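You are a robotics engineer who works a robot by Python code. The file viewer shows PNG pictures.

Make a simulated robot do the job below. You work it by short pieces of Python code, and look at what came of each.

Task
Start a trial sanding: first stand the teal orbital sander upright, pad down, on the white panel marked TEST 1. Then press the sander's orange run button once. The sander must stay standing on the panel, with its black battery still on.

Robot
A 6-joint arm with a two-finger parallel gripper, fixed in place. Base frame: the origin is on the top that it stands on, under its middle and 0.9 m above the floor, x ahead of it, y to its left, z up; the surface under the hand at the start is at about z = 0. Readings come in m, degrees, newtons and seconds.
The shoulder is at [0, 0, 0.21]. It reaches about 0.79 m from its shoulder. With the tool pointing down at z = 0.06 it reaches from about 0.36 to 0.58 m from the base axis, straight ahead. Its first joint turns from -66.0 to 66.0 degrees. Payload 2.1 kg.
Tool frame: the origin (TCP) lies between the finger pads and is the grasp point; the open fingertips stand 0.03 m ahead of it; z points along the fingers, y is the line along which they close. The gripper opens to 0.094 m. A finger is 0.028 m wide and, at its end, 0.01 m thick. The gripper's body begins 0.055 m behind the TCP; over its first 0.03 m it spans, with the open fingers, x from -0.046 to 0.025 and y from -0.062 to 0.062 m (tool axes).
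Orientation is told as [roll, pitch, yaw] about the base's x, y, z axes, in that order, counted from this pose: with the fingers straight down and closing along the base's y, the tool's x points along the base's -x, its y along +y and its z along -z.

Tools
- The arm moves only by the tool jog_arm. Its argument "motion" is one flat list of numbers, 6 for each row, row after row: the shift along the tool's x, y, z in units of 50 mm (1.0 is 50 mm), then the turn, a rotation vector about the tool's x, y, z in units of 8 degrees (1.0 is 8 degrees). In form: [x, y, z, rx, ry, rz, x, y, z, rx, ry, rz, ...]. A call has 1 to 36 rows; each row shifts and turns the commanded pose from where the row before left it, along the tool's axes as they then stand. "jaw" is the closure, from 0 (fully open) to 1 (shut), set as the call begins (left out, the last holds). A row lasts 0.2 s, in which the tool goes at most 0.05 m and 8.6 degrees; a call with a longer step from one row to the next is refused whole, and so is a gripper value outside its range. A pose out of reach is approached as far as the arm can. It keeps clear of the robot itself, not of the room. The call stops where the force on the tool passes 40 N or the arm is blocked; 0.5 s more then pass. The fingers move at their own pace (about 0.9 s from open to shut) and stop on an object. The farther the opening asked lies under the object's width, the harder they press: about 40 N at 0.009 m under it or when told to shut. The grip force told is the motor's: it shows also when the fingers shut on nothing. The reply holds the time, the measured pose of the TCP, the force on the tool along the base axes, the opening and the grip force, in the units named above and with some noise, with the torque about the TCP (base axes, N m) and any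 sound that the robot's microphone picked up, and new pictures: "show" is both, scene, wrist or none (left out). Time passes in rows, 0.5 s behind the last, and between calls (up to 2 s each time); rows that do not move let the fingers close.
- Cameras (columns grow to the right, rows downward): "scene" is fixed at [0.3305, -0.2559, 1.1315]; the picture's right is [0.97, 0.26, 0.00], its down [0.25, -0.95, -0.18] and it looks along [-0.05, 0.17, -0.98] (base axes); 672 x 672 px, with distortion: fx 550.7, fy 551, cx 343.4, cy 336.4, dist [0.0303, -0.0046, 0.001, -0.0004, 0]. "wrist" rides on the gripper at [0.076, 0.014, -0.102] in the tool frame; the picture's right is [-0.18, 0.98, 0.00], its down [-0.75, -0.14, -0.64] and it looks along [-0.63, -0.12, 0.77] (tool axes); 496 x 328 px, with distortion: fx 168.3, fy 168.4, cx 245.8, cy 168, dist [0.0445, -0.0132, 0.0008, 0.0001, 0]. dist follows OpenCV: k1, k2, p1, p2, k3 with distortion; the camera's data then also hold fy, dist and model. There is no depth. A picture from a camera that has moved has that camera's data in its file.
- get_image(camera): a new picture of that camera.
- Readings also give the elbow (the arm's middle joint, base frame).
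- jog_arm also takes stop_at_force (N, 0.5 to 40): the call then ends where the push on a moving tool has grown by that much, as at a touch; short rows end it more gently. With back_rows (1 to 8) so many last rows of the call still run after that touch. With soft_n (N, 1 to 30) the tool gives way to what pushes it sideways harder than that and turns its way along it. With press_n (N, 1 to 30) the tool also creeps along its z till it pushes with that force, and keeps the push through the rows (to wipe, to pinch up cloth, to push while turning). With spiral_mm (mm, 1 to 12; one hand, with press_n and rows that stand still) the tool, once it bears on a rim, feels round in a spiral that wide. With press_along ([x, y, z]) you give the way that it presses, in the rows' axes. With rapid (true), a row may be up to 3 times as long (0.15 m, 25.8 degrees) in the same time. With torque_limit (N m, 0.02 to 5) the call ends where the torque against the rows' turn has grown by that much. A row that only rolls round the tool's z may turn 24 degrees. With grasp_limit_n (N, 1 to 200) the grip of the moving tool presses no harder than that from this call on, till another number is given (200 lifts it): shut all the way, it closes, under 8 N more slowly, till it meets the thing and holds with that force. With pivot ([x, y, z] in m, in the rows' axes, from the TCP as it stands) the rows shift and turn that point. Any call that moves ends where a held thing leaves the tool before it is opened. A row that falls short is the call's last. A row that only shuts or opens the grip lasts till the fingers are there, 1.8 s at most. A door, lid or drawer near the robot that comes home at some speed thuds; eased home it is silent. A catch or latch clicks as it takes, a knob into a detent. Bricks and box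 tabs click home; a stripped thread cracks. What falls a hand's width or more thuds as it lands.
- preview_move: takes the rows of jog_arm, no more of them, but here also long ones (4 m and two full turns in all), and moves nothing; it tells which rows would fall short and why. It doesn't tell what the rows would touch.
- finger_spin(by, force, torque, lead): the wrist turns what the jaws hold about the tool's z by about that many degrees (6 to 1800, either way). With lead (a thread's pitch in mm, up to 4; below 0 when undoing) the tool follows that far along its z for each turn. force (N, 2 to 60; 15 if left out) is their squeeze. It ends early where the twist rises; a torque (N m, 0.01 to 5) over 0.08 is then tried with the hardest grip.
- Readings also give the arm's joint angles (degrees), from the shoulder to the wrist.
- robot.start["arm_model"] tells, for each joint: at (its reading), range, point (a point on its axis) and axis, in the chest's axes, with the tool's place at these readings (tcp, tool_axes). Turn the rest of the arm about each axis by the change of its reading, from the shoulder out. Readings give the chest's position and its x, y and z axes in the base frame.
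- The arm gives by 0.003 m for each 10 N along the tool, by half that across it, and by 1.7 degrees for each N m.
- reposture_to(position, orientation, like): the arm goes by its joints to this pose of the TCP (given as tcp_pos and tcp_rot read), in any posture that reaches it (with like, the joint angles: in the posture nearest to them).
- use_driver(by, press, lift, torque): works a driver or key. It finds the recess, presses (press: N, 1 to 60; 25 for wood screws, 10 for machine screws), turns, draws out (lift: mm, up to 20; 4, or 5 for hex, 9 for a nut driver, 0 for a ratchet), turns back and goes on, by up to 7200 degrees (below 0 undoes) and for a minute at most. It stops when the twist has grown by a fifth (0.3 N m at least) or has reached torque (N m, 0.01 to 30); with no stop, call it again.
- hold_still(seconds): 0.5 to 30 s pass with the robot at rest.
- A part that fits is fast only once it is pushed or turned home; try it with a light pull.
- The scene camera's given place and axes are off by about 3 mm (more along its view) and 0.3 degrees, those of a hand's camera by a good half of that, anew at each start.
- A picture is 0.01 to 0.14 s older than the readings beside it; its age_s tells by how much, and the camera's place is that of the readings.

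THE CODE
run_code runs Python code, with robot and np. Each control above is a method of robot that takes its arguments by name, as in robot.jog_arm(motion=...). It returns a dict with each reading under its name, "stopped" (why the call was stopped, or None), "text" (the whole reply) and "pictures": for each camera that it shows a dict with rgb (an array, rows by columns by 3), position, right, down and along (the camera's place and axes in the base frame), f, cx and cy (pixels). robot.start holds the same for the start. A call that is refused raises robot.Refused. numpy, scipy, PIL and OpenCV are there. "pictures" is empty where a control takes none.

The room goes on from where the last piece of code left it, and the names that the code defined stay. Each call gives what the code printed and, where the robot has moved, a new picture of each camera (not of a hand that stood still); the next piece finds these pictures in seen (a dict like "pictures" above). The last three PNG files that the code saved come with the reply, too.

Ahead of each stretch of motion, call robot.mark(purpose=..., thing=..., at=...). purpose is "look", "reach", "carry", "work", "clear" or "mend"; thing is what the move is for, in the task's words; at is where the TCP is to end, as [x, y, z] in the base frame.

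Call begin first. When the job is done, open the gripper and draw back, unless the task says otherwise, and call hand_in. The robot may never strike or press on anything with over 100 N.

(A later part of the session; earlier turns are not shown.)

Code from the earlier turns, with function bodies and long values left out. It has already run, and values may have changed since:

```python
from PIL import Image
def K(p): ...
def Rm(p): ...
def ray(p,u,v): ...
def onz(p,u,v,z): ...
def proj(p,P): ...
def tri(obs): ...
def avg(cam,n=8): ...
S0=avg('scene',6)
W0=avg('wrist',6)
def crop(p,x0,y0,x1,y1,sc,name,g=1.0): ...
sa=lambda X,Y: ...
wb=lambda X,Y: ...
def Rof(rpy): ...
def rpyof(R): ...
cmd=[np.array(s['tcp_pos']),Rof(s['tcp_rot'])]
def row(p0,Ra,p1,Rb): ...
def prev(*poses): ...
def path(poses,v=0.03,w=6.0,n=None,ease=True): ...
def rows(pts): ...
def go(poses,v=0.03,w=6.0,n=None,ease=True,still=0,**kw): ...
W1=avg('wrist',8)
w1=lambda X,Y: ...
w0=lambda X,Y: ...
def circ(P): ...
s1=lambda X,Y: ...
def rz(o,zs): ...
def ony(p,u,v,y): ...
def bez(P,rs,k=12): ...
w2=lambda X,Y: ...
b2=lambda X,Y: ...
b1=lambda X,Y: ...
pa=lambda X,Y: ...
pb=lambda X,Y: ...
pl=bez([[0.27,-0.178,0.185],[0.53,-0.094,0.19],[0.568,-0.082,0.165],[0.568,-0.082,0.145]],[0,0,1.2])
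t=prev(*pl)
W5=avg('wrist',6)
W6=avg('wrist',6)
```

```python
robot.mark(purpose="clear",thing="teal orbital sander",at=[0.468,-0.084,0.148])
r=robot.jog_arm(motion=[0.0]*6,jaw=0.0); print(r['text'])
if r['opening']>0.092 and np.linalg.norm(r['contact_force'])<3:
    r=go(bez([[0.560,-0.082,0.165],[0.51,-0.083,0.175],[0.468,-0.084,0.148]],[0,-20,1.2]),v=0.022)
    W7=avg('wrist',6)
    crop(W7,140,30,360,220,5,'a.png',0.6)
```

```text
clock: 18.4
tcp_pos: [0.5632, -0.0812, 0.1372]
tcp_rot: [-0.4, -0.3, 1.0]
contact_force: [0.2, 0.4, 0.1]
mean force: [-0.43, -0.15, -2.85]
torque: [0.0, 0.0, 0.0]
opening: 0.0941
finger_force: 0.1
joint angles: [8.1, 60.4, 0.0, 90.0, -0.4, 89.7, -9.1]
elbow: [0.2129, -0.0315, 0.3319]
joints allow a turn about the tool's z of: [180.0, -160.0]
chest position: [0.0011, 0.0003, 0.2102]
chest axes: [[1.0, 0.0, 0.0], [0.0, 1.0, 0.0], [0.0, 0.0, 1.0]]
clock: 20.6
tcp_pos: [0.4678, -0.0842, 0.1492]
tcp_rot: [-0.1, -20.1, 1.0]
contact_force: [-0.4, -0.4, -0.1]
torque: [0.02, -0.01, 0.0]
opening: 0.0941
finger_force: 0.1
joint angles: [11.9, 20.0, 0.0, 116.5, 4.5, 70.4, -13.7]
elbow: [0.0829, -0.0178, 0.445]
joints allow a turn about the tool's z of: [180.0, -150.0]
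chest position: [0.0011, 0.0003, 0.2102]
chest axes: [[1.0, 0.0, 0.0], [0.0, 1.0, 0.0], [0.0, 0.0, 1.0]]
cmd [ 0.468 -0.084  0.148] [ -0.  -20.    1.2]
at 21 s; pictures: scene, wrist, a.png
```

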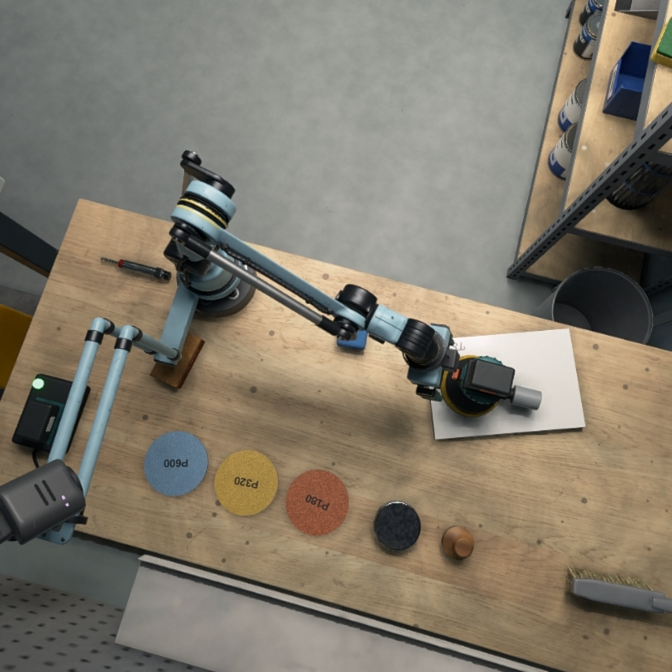

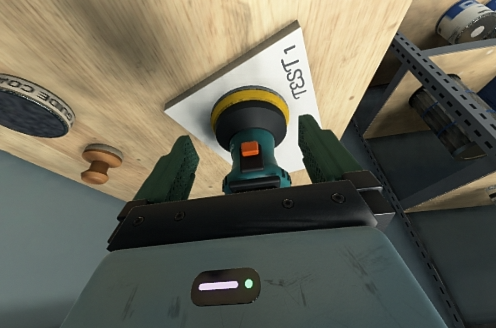

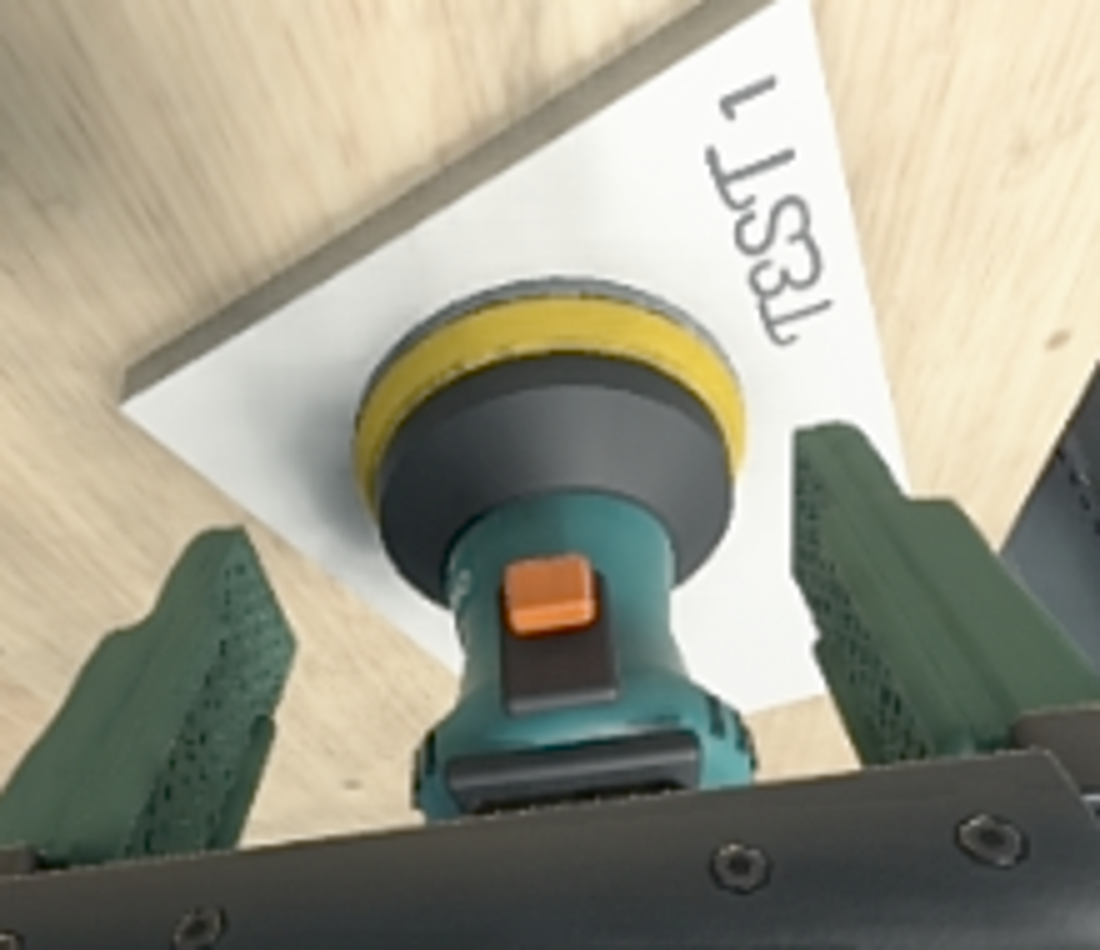

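```python
w7=lambda X,Y:(W7,140+(X+.5)/5-.5,30+(Y+.5)/5-.5)
w6=lambda X,Y:(W6,140+(X+.5)/4-.5,30+(Y+.5)/4-.5)
S7=avg('scene',6)
for z in [0.016,0.018,0.02]:
    print(z,circ([onz(*w7(*q),z) for q in [(357,420),(395,352),(460,302),(560,275),(650,290),(712,340),(742,400)]]))
def onx(p,u,v,x):
    d=ray(p,u,v); o=np.array(p['position']); return o+d*(x-o[0])/d[0]
print('bottom outer',tri([w7(547,557),w6(362,141)]))
print('top outer',tri([w7(549,600),w6(360,165)]))
print('top inner',tri([w7(552,632),w6(365,212)]))
print('housing top',tri([w7(560,700),w6(365,252)]))
for x in [0.503,0.505,0.507]: print([onx(*w7(*q),x) for q in [(547,557),(549,600)]])
Rt=Rof(r['tcp_rot']);pt=np.array(r['tcp_pos'])
print('cam in tool',Rt.T@(W7['position']-pt))
for q in [(243,527),(297,645),(795,430),(792,570)]:
    d=Rt.T@ray(*w7(*q));o=Rt.T@(W7['position']-pt);print(o+d*(0.03-o[2])/d[2],o+d*(0.028-o[2])/d[2])
crop(S7,410,320,600,450,6,'a.png',0.7)
crop(W7,225,125,275,185,16,'b.png',0.7)
```

```text
0.016 (array([ 0.5579, -0.0837]), np.float64(0.06091556178929884))
0.018 (array([ 0.556 , -0.0836]), np.float64(0.06031570396764303))
0.02 (array([ 0.5541, -0.0835]), np.float64(0.05971584614598328))
bottom outer (array([ 0.505 , -0.0831,  0.1009]), [array([ 0.2, -0.1]), array([-0.4,  0.1])])
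top outer (array([ 0.5068, -0.0834,  0.1111]), [array([ 0.5, -0.1]), array([-0.8,  0.2])])
top inner (array([ 0.5128, -0.0837,  0.1153]), [array([ 0.6, -0.2]), array([-1. ,  0.2])])
housing top (array([ 0.5146, -0.0832,  0.1315]), [array([ 0.9, -0.2]), array([-1.6,  0.3])])
[array([ 0.503 , -0.0832,  0.1025]), array([ 0.503 , -0.0836,  0.114 ])]
[array([ 0.505 , -0.0834,  0.1009]), array([ 0.505 , -0.0838,  0.1125])]
[array([ 0.507 , -0.0836,  0.0993]), array([ 0.507, -0.084,  0.111])]
cam in tool [ 0.0765  0.0147 -0.1025]
[ 0.0139 -0.0487  0.03  ] [ 0.0149 -0.0477  0.028 ]
[-0.0123 -0.0487  0.03  ] [-0.0109 -0.0477  0.028 ]
[0.014  0.0463 0.03  ] [0.015  0.0458 0.028 ]
[-0.0127  0.0462  0.03  ] [-0.0114  0.0457  0.028 ]
at 21 s; pictures: a.png, b.png
```

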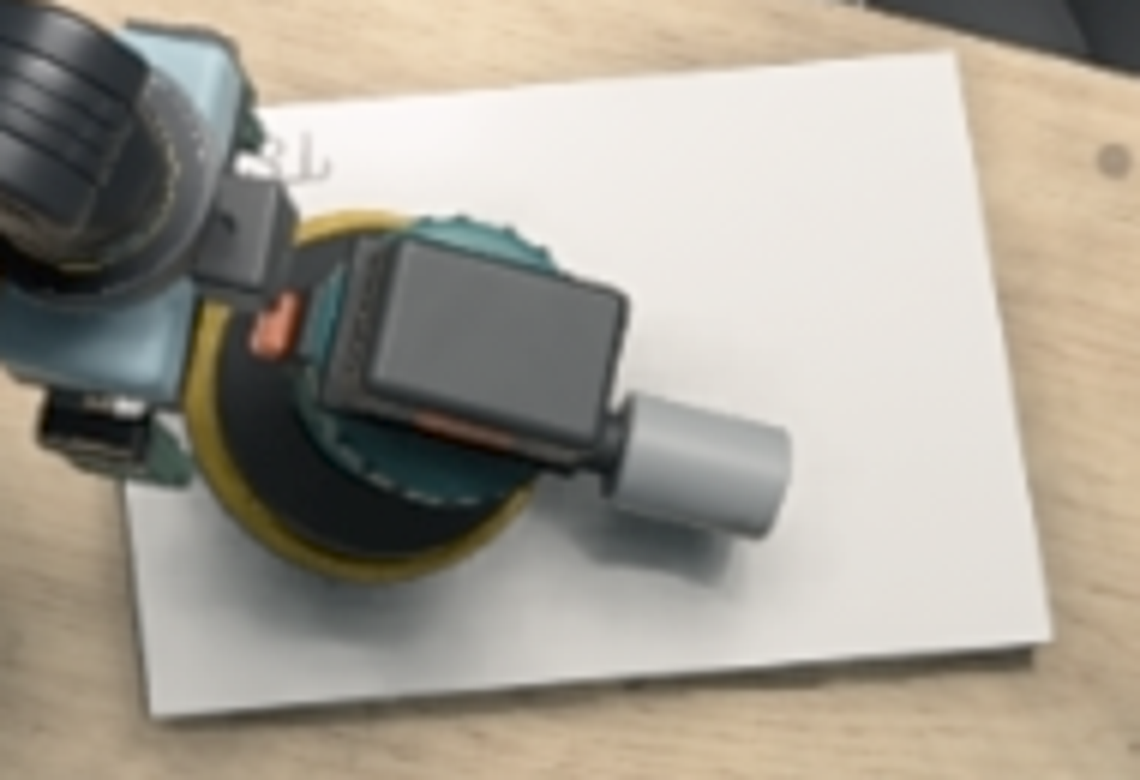

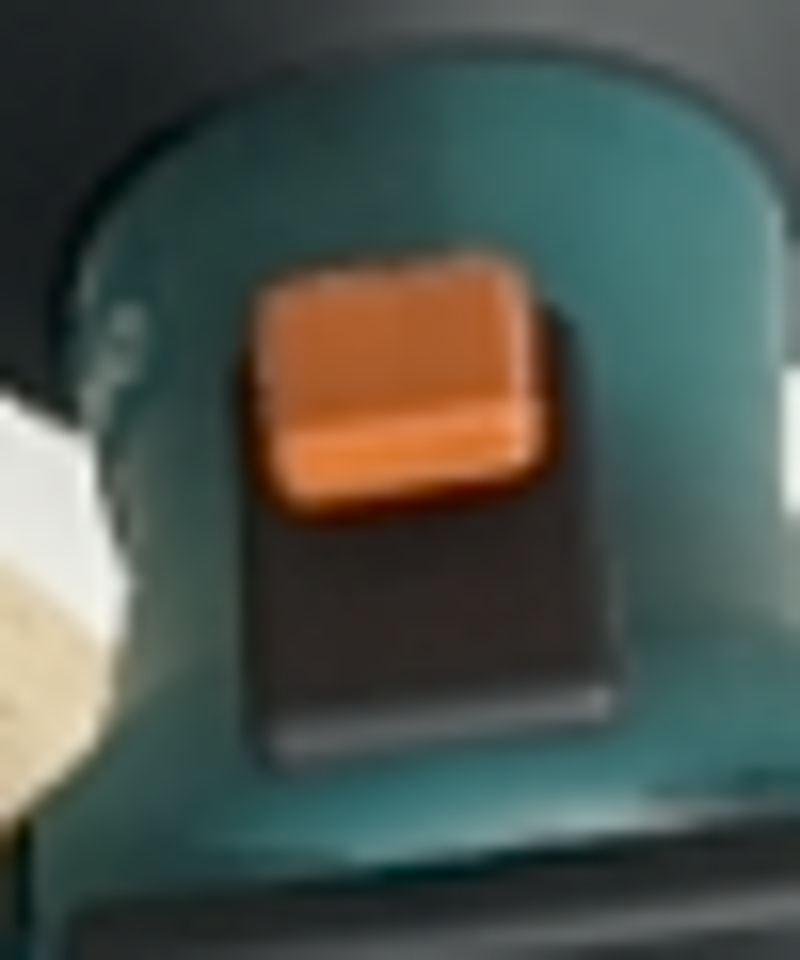

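```python
robot.mark(purpose="reach",thing="orange run button",at=[0.464,-0.0835,0.1235])
r=go([([0.464,-0.0835,0.1235],[0,-35,1.2])],n=5,jaw=1.0)
W8=avg('wrist',6);S8=avg('scene',6)
crop(W8,170,50,330,200,7,'a.png',0.6)
crop(S8,410,320,600,450,6,'b.png',0.7)
```

```text
clock: 22.0
tcp_pos: [0.4632, -0.0825, 0.1245]
tcp_rot: [0.2, -34.9, 0.9]
contact_force: [0.1, 0.2, 0.5]
torque: [0.0, 0.02, -0.02]
opening: 0.0
finger_force: 18.2
joint angles: [13.7, 16.8, 0.0, 130.9, 10.1, 56.5, -17.6]
elbow: [0.0696, -0.0176, 0.4521]
joints allow a turn about the tool's z of: [190.0, -150.0]
chest position: [0.0011, 0.0003, 0.2102]
chest axes: [[1.0, 0.0, 0.0], [0.0, 1.0, 0.0], [0.0, 0.0, 1.0]]
cmd [ 0.464  -0.0835  0.1235] [  0.  -35.    1.2]
at 22 s; pictures: scene, wrist, a.png, b.png
```

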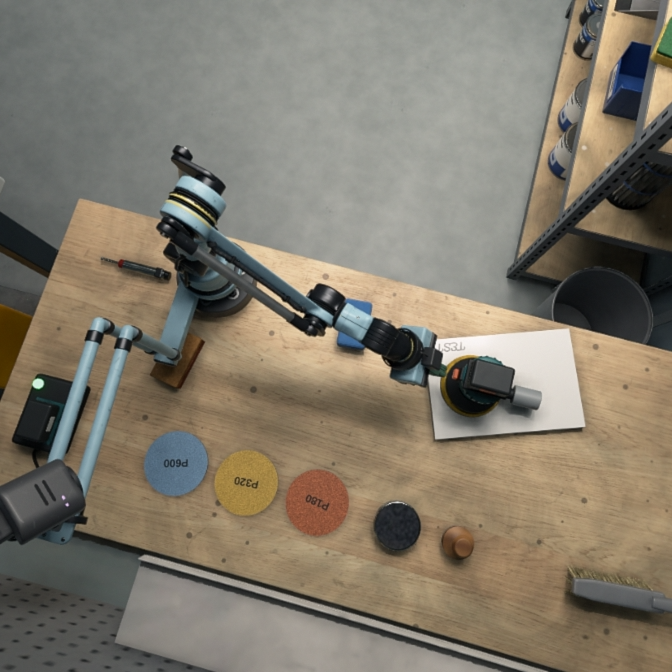

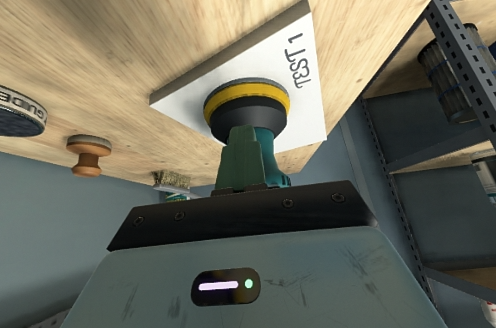

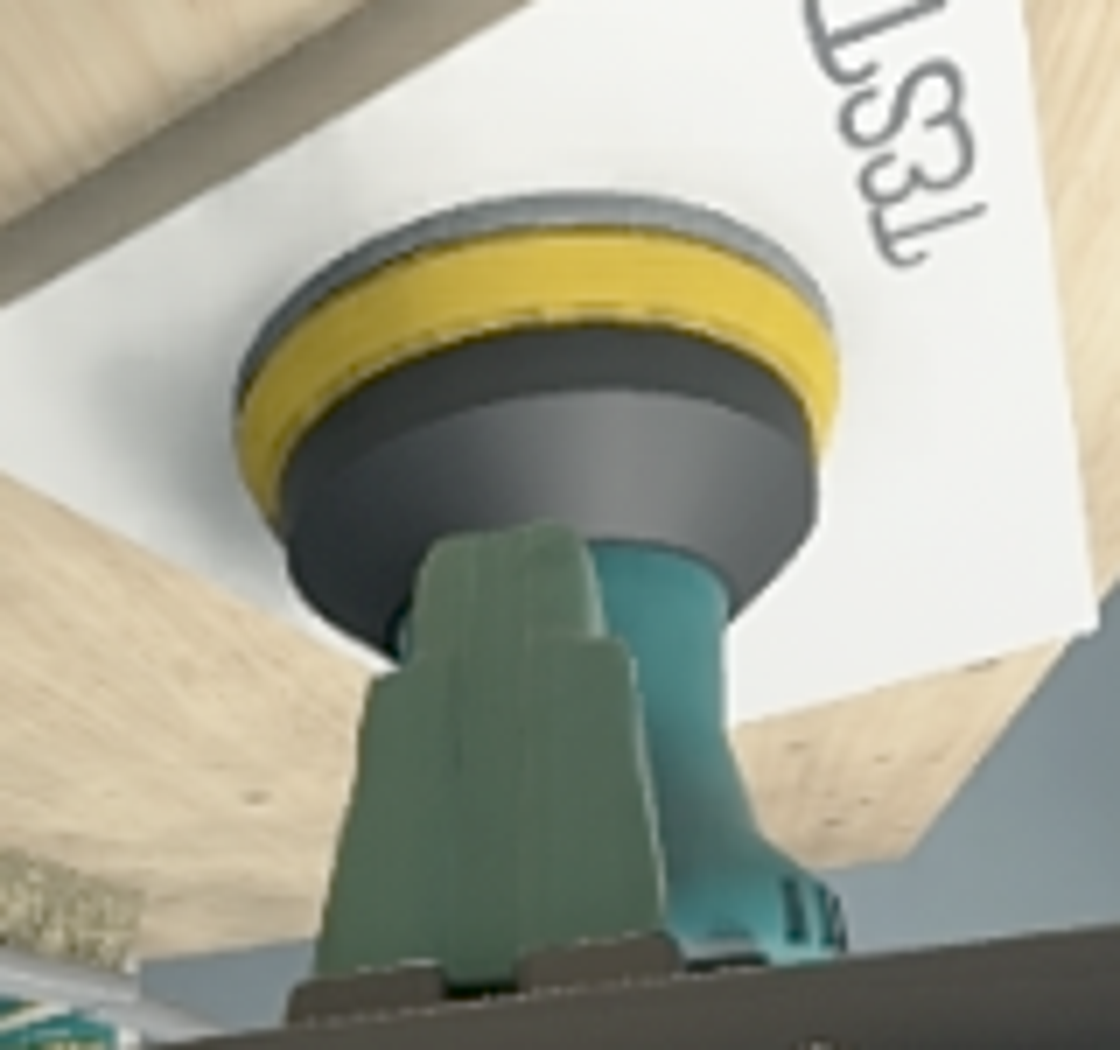

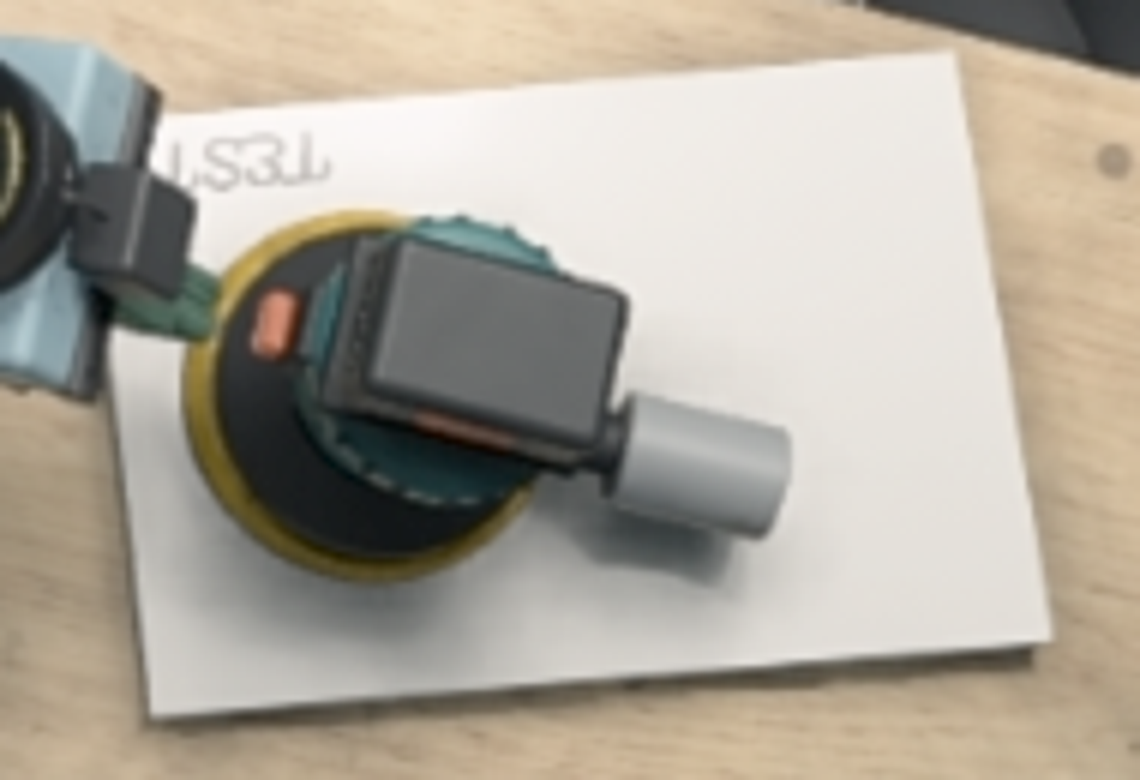

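```python
d=np.array([np.cos(np.radians(1)),np.sin(np.radians(1)),0])
p0=cmd[0].copy();Rp=cmd[1].copy()
robot.mark(purpose="work",thing="orange run button",at=[float(x) for x in p0+d*0.0185])
pts=[(p0+d*a,Rp) for a in [0.005,0.010,0.012,0.0133,0.0146,0.0159,0.0172,0.0185]]
r=robot.jog_arm(motion=rows(pts)+[0.0]*12,stop_at_force=6,show='both')
print(r['text'])
cmd[0]=pts[-1][0] if not r['stopped'] else p0+d*((np.array(r['tcp_pos'])-p0)@d)
P9=r['pictures'];print([k for k in r])
heard=any(('sound' in k or 'heard' in k or 'micro' in k) for k in r) or 'click' in r['text']
if heard or r['stopped']:
    robot.mark(purpose="clear",thing="orange run button",at=[0.455,-0.0835,0.126])
    r=go([([0.455,-0.0835,0.126],Rp)],n=2,ease=False)
crop(P9['scene'],410,320,600,450,6,'b.png',0.7)
crop(P9['wrist'],170,50,330,200,7,'a.png',0.6)
```

```text
clock: 24.2
tcp_pos: [0.4815, -0.0834, 0.1241]
tcp_rot: [-0.1, -34.7, 1.0]
contact_force: [-4.2, 0.7, 0.1]
mean force: [-4.73, 0.04, -0.32]
torque: [0.01, 0.04, 0.0]
opening: 0.0
finger_force: 29.9
joint angles: [12.9, 20.1, 0.0, 129.5, 9.4, 56.4, -16.7]
elbow: [0.0838, -0.0192, 0.4469]
joints allow a turn about the tool's z of: [190.0, -150.0]
chest position: [0.0011, 0.0003, 0.2102]
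chest axes: [[1.0, 0.0, 0.0], [0.0, 1.0, 0.0], [0.0, 0.0, 1.0]]
heard: click
['stopped', 'text', 'clock', 'tcp_pos', 'tcp_rot', 'contact_force', 'mean force', 'torque', 'opening', 'finger_force', 'joint angles', 'elbow', "joints allow a turn about the tool's z of", 'chest position', 'chest axes', 'heard', 'pictures']
clock: 25.1
tcp_pos: [0.4548, -0.0843, 0.1268]
tcp_rot: [0.1, -35.0, 1.0]
contact_force: [0.3, -1.0, -0.4]
torque: [-0.01, -0.03, 0.03]
opening: 0.0
finger_force: 29.9
joint angles: [14.0, 14.7, 0.0, 130.9, 10.2, 56.4, -18.1]
elbow: [0.0619, -0.0145, 0.4534]
joints allow a turn about the tool's z of: [190.0, -150.0]
chest position: [0.0011, 0.0003, 0.2102]
chest axes: [[1.0, 0.0, 0.0], [0.0, 1.0, 0.0], [0.0, 0.0, 1.0]]
cmd [ 0.455  -0.0835  0.126 ] [  0.  -35.    1.2]
at 25 s; pictures: scene, wrist, b.png, a.png
```

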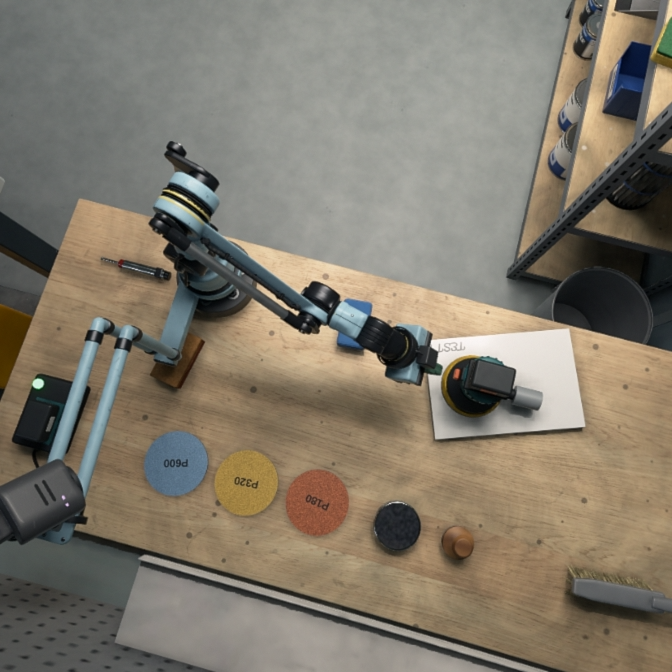

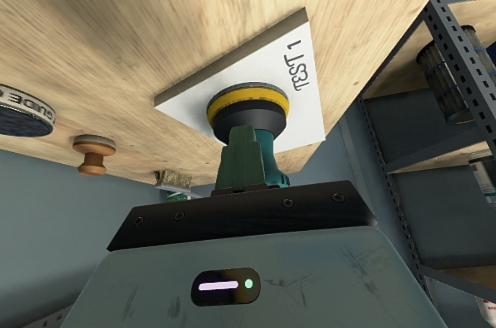

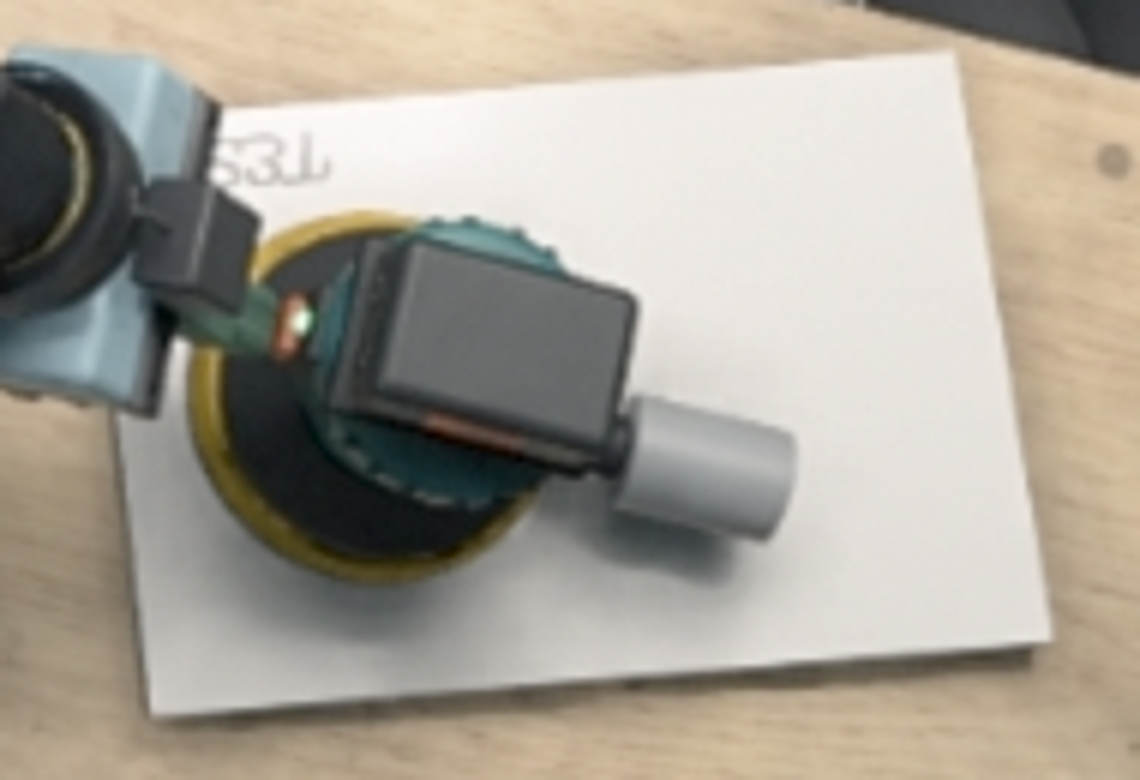

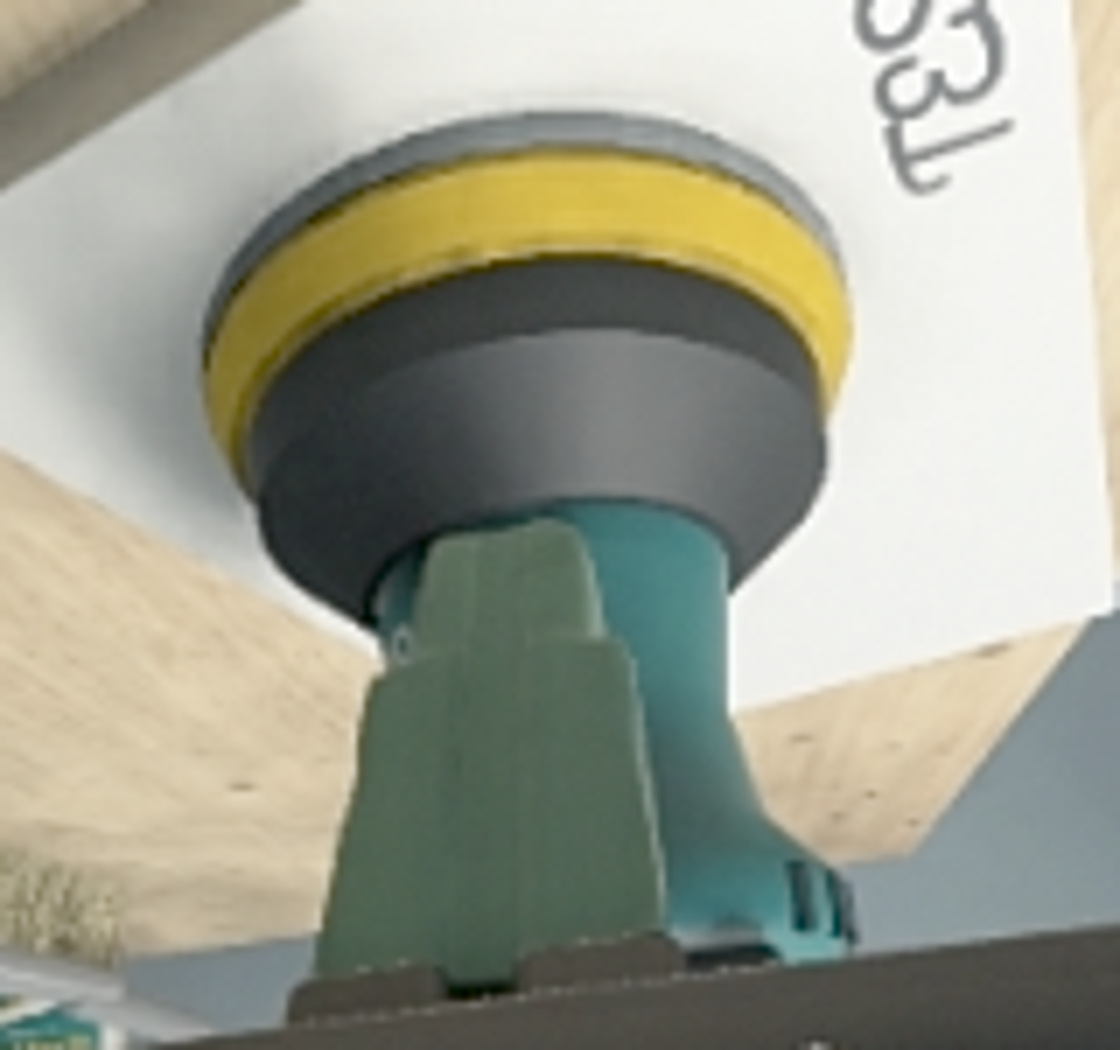

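```python
robot.mark(purpose="clear",thing="teal orbital sander",at=[0.40,-0.08,0.21])
r=go([([0.40,-0.08,0.21],[0,-20,1.2])],jaw=0.0)
Wf=avg('wrist',4);Sf=avg('scene',4)
crop(Wf,170,60,330,200,7,'a.png',0.7)
crop(Sf,410,320,600,450,6,'b.png',0.7)
Image.fromarray(np.clip(np.abs(Sf['rgb'].astype(int)-S0['rgb'].astype(int))*3,0,255).astype(np.uint8)).save('c.png')
```

```text
clock: 26.8
tcp_pos: [0.3995, -0.0798, 0.2114]
tcp_rot: [-0.1, -19.8, 1.0]
contact_force: [-0.6, 0.0, -0.1]
torque: [0.01, -0.01, 0.04]
opening: 0.0939
finger_force: 0.1
joint angles: [13.6, 0.3, 0.0, 104.9, 5.1, 70.9, -15.4]
elbow: [0.0022, 0.0001, 0.4588]
joints allow a turn about the tool's z of: [180.0, -150.0]
chest position: [0.0011, 0.0003, 0.2102]
chest axes: [[1.0, 0.0, 0.0], [0.0, 1.0, 0.0], [0.0, 0.0, 1.0]]
cmd [ 0.4  -0.08  0.21] [ -0.  -20.    1.2]
at 27 s; pictures: scene, wrist, a.png, b.png, c.png
```

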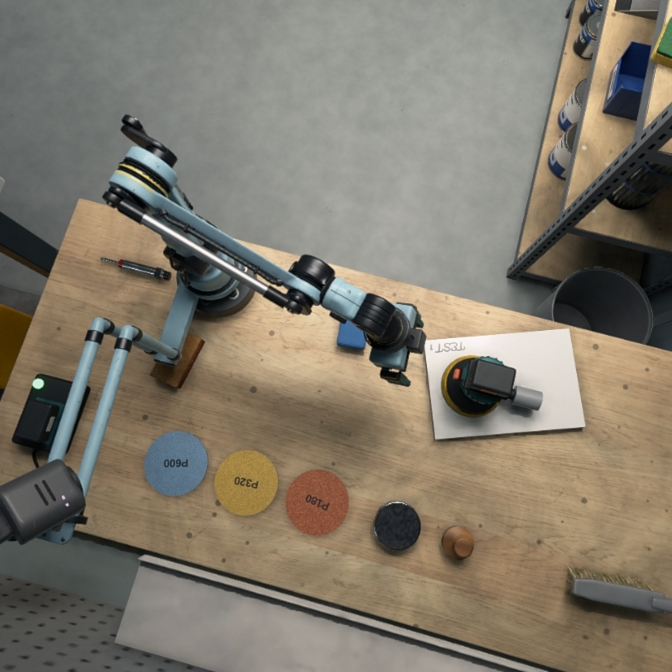

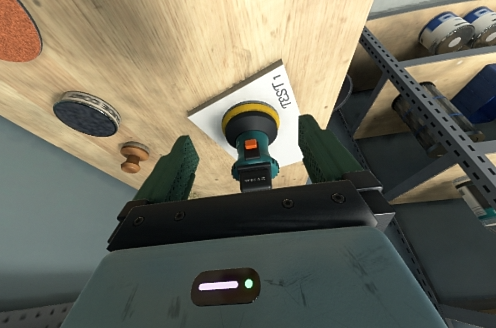

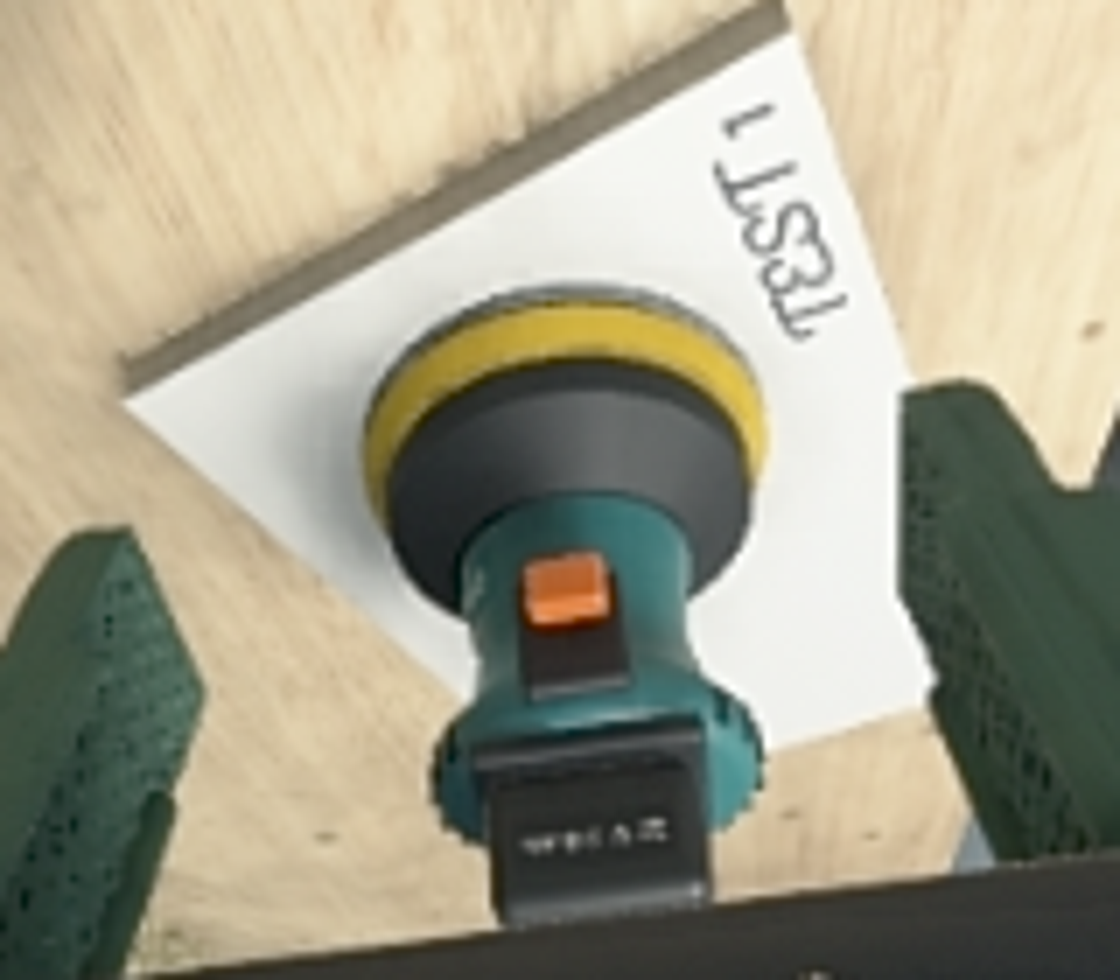

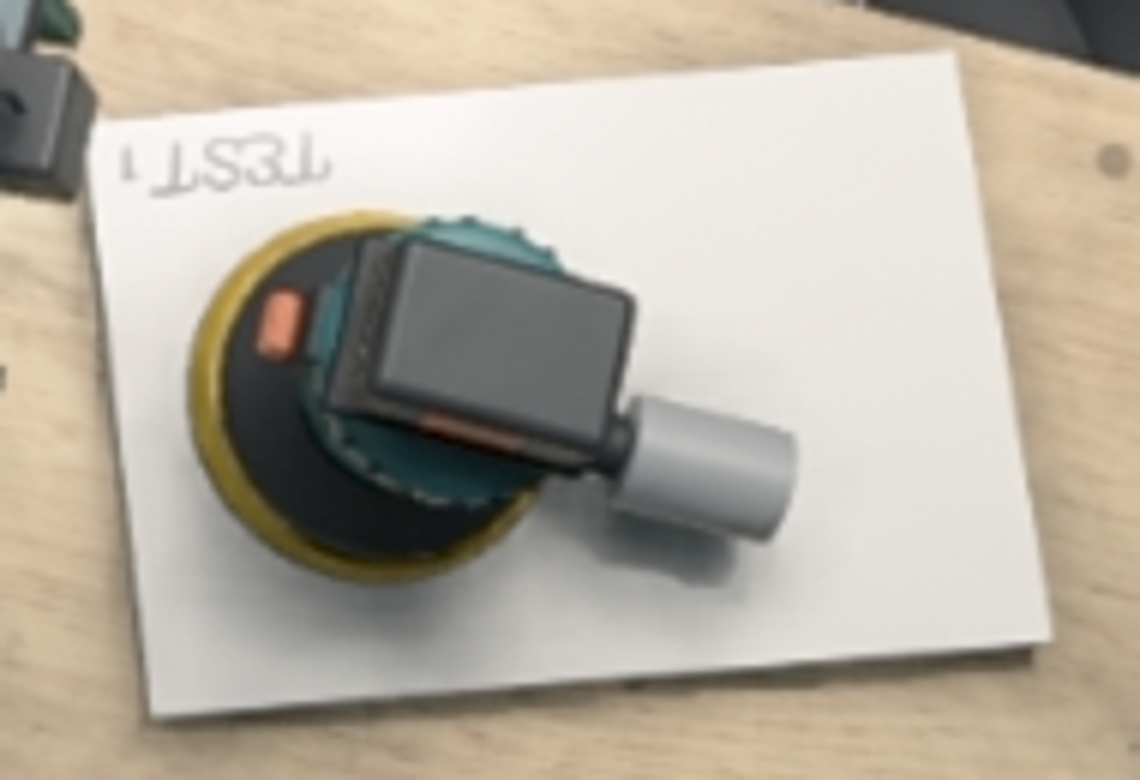

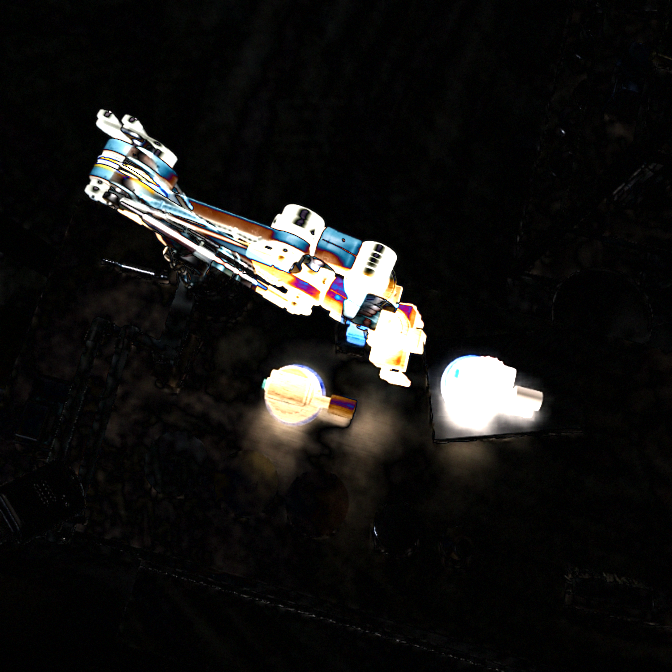

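Request:
hand_in()

```text
Handed in.
```

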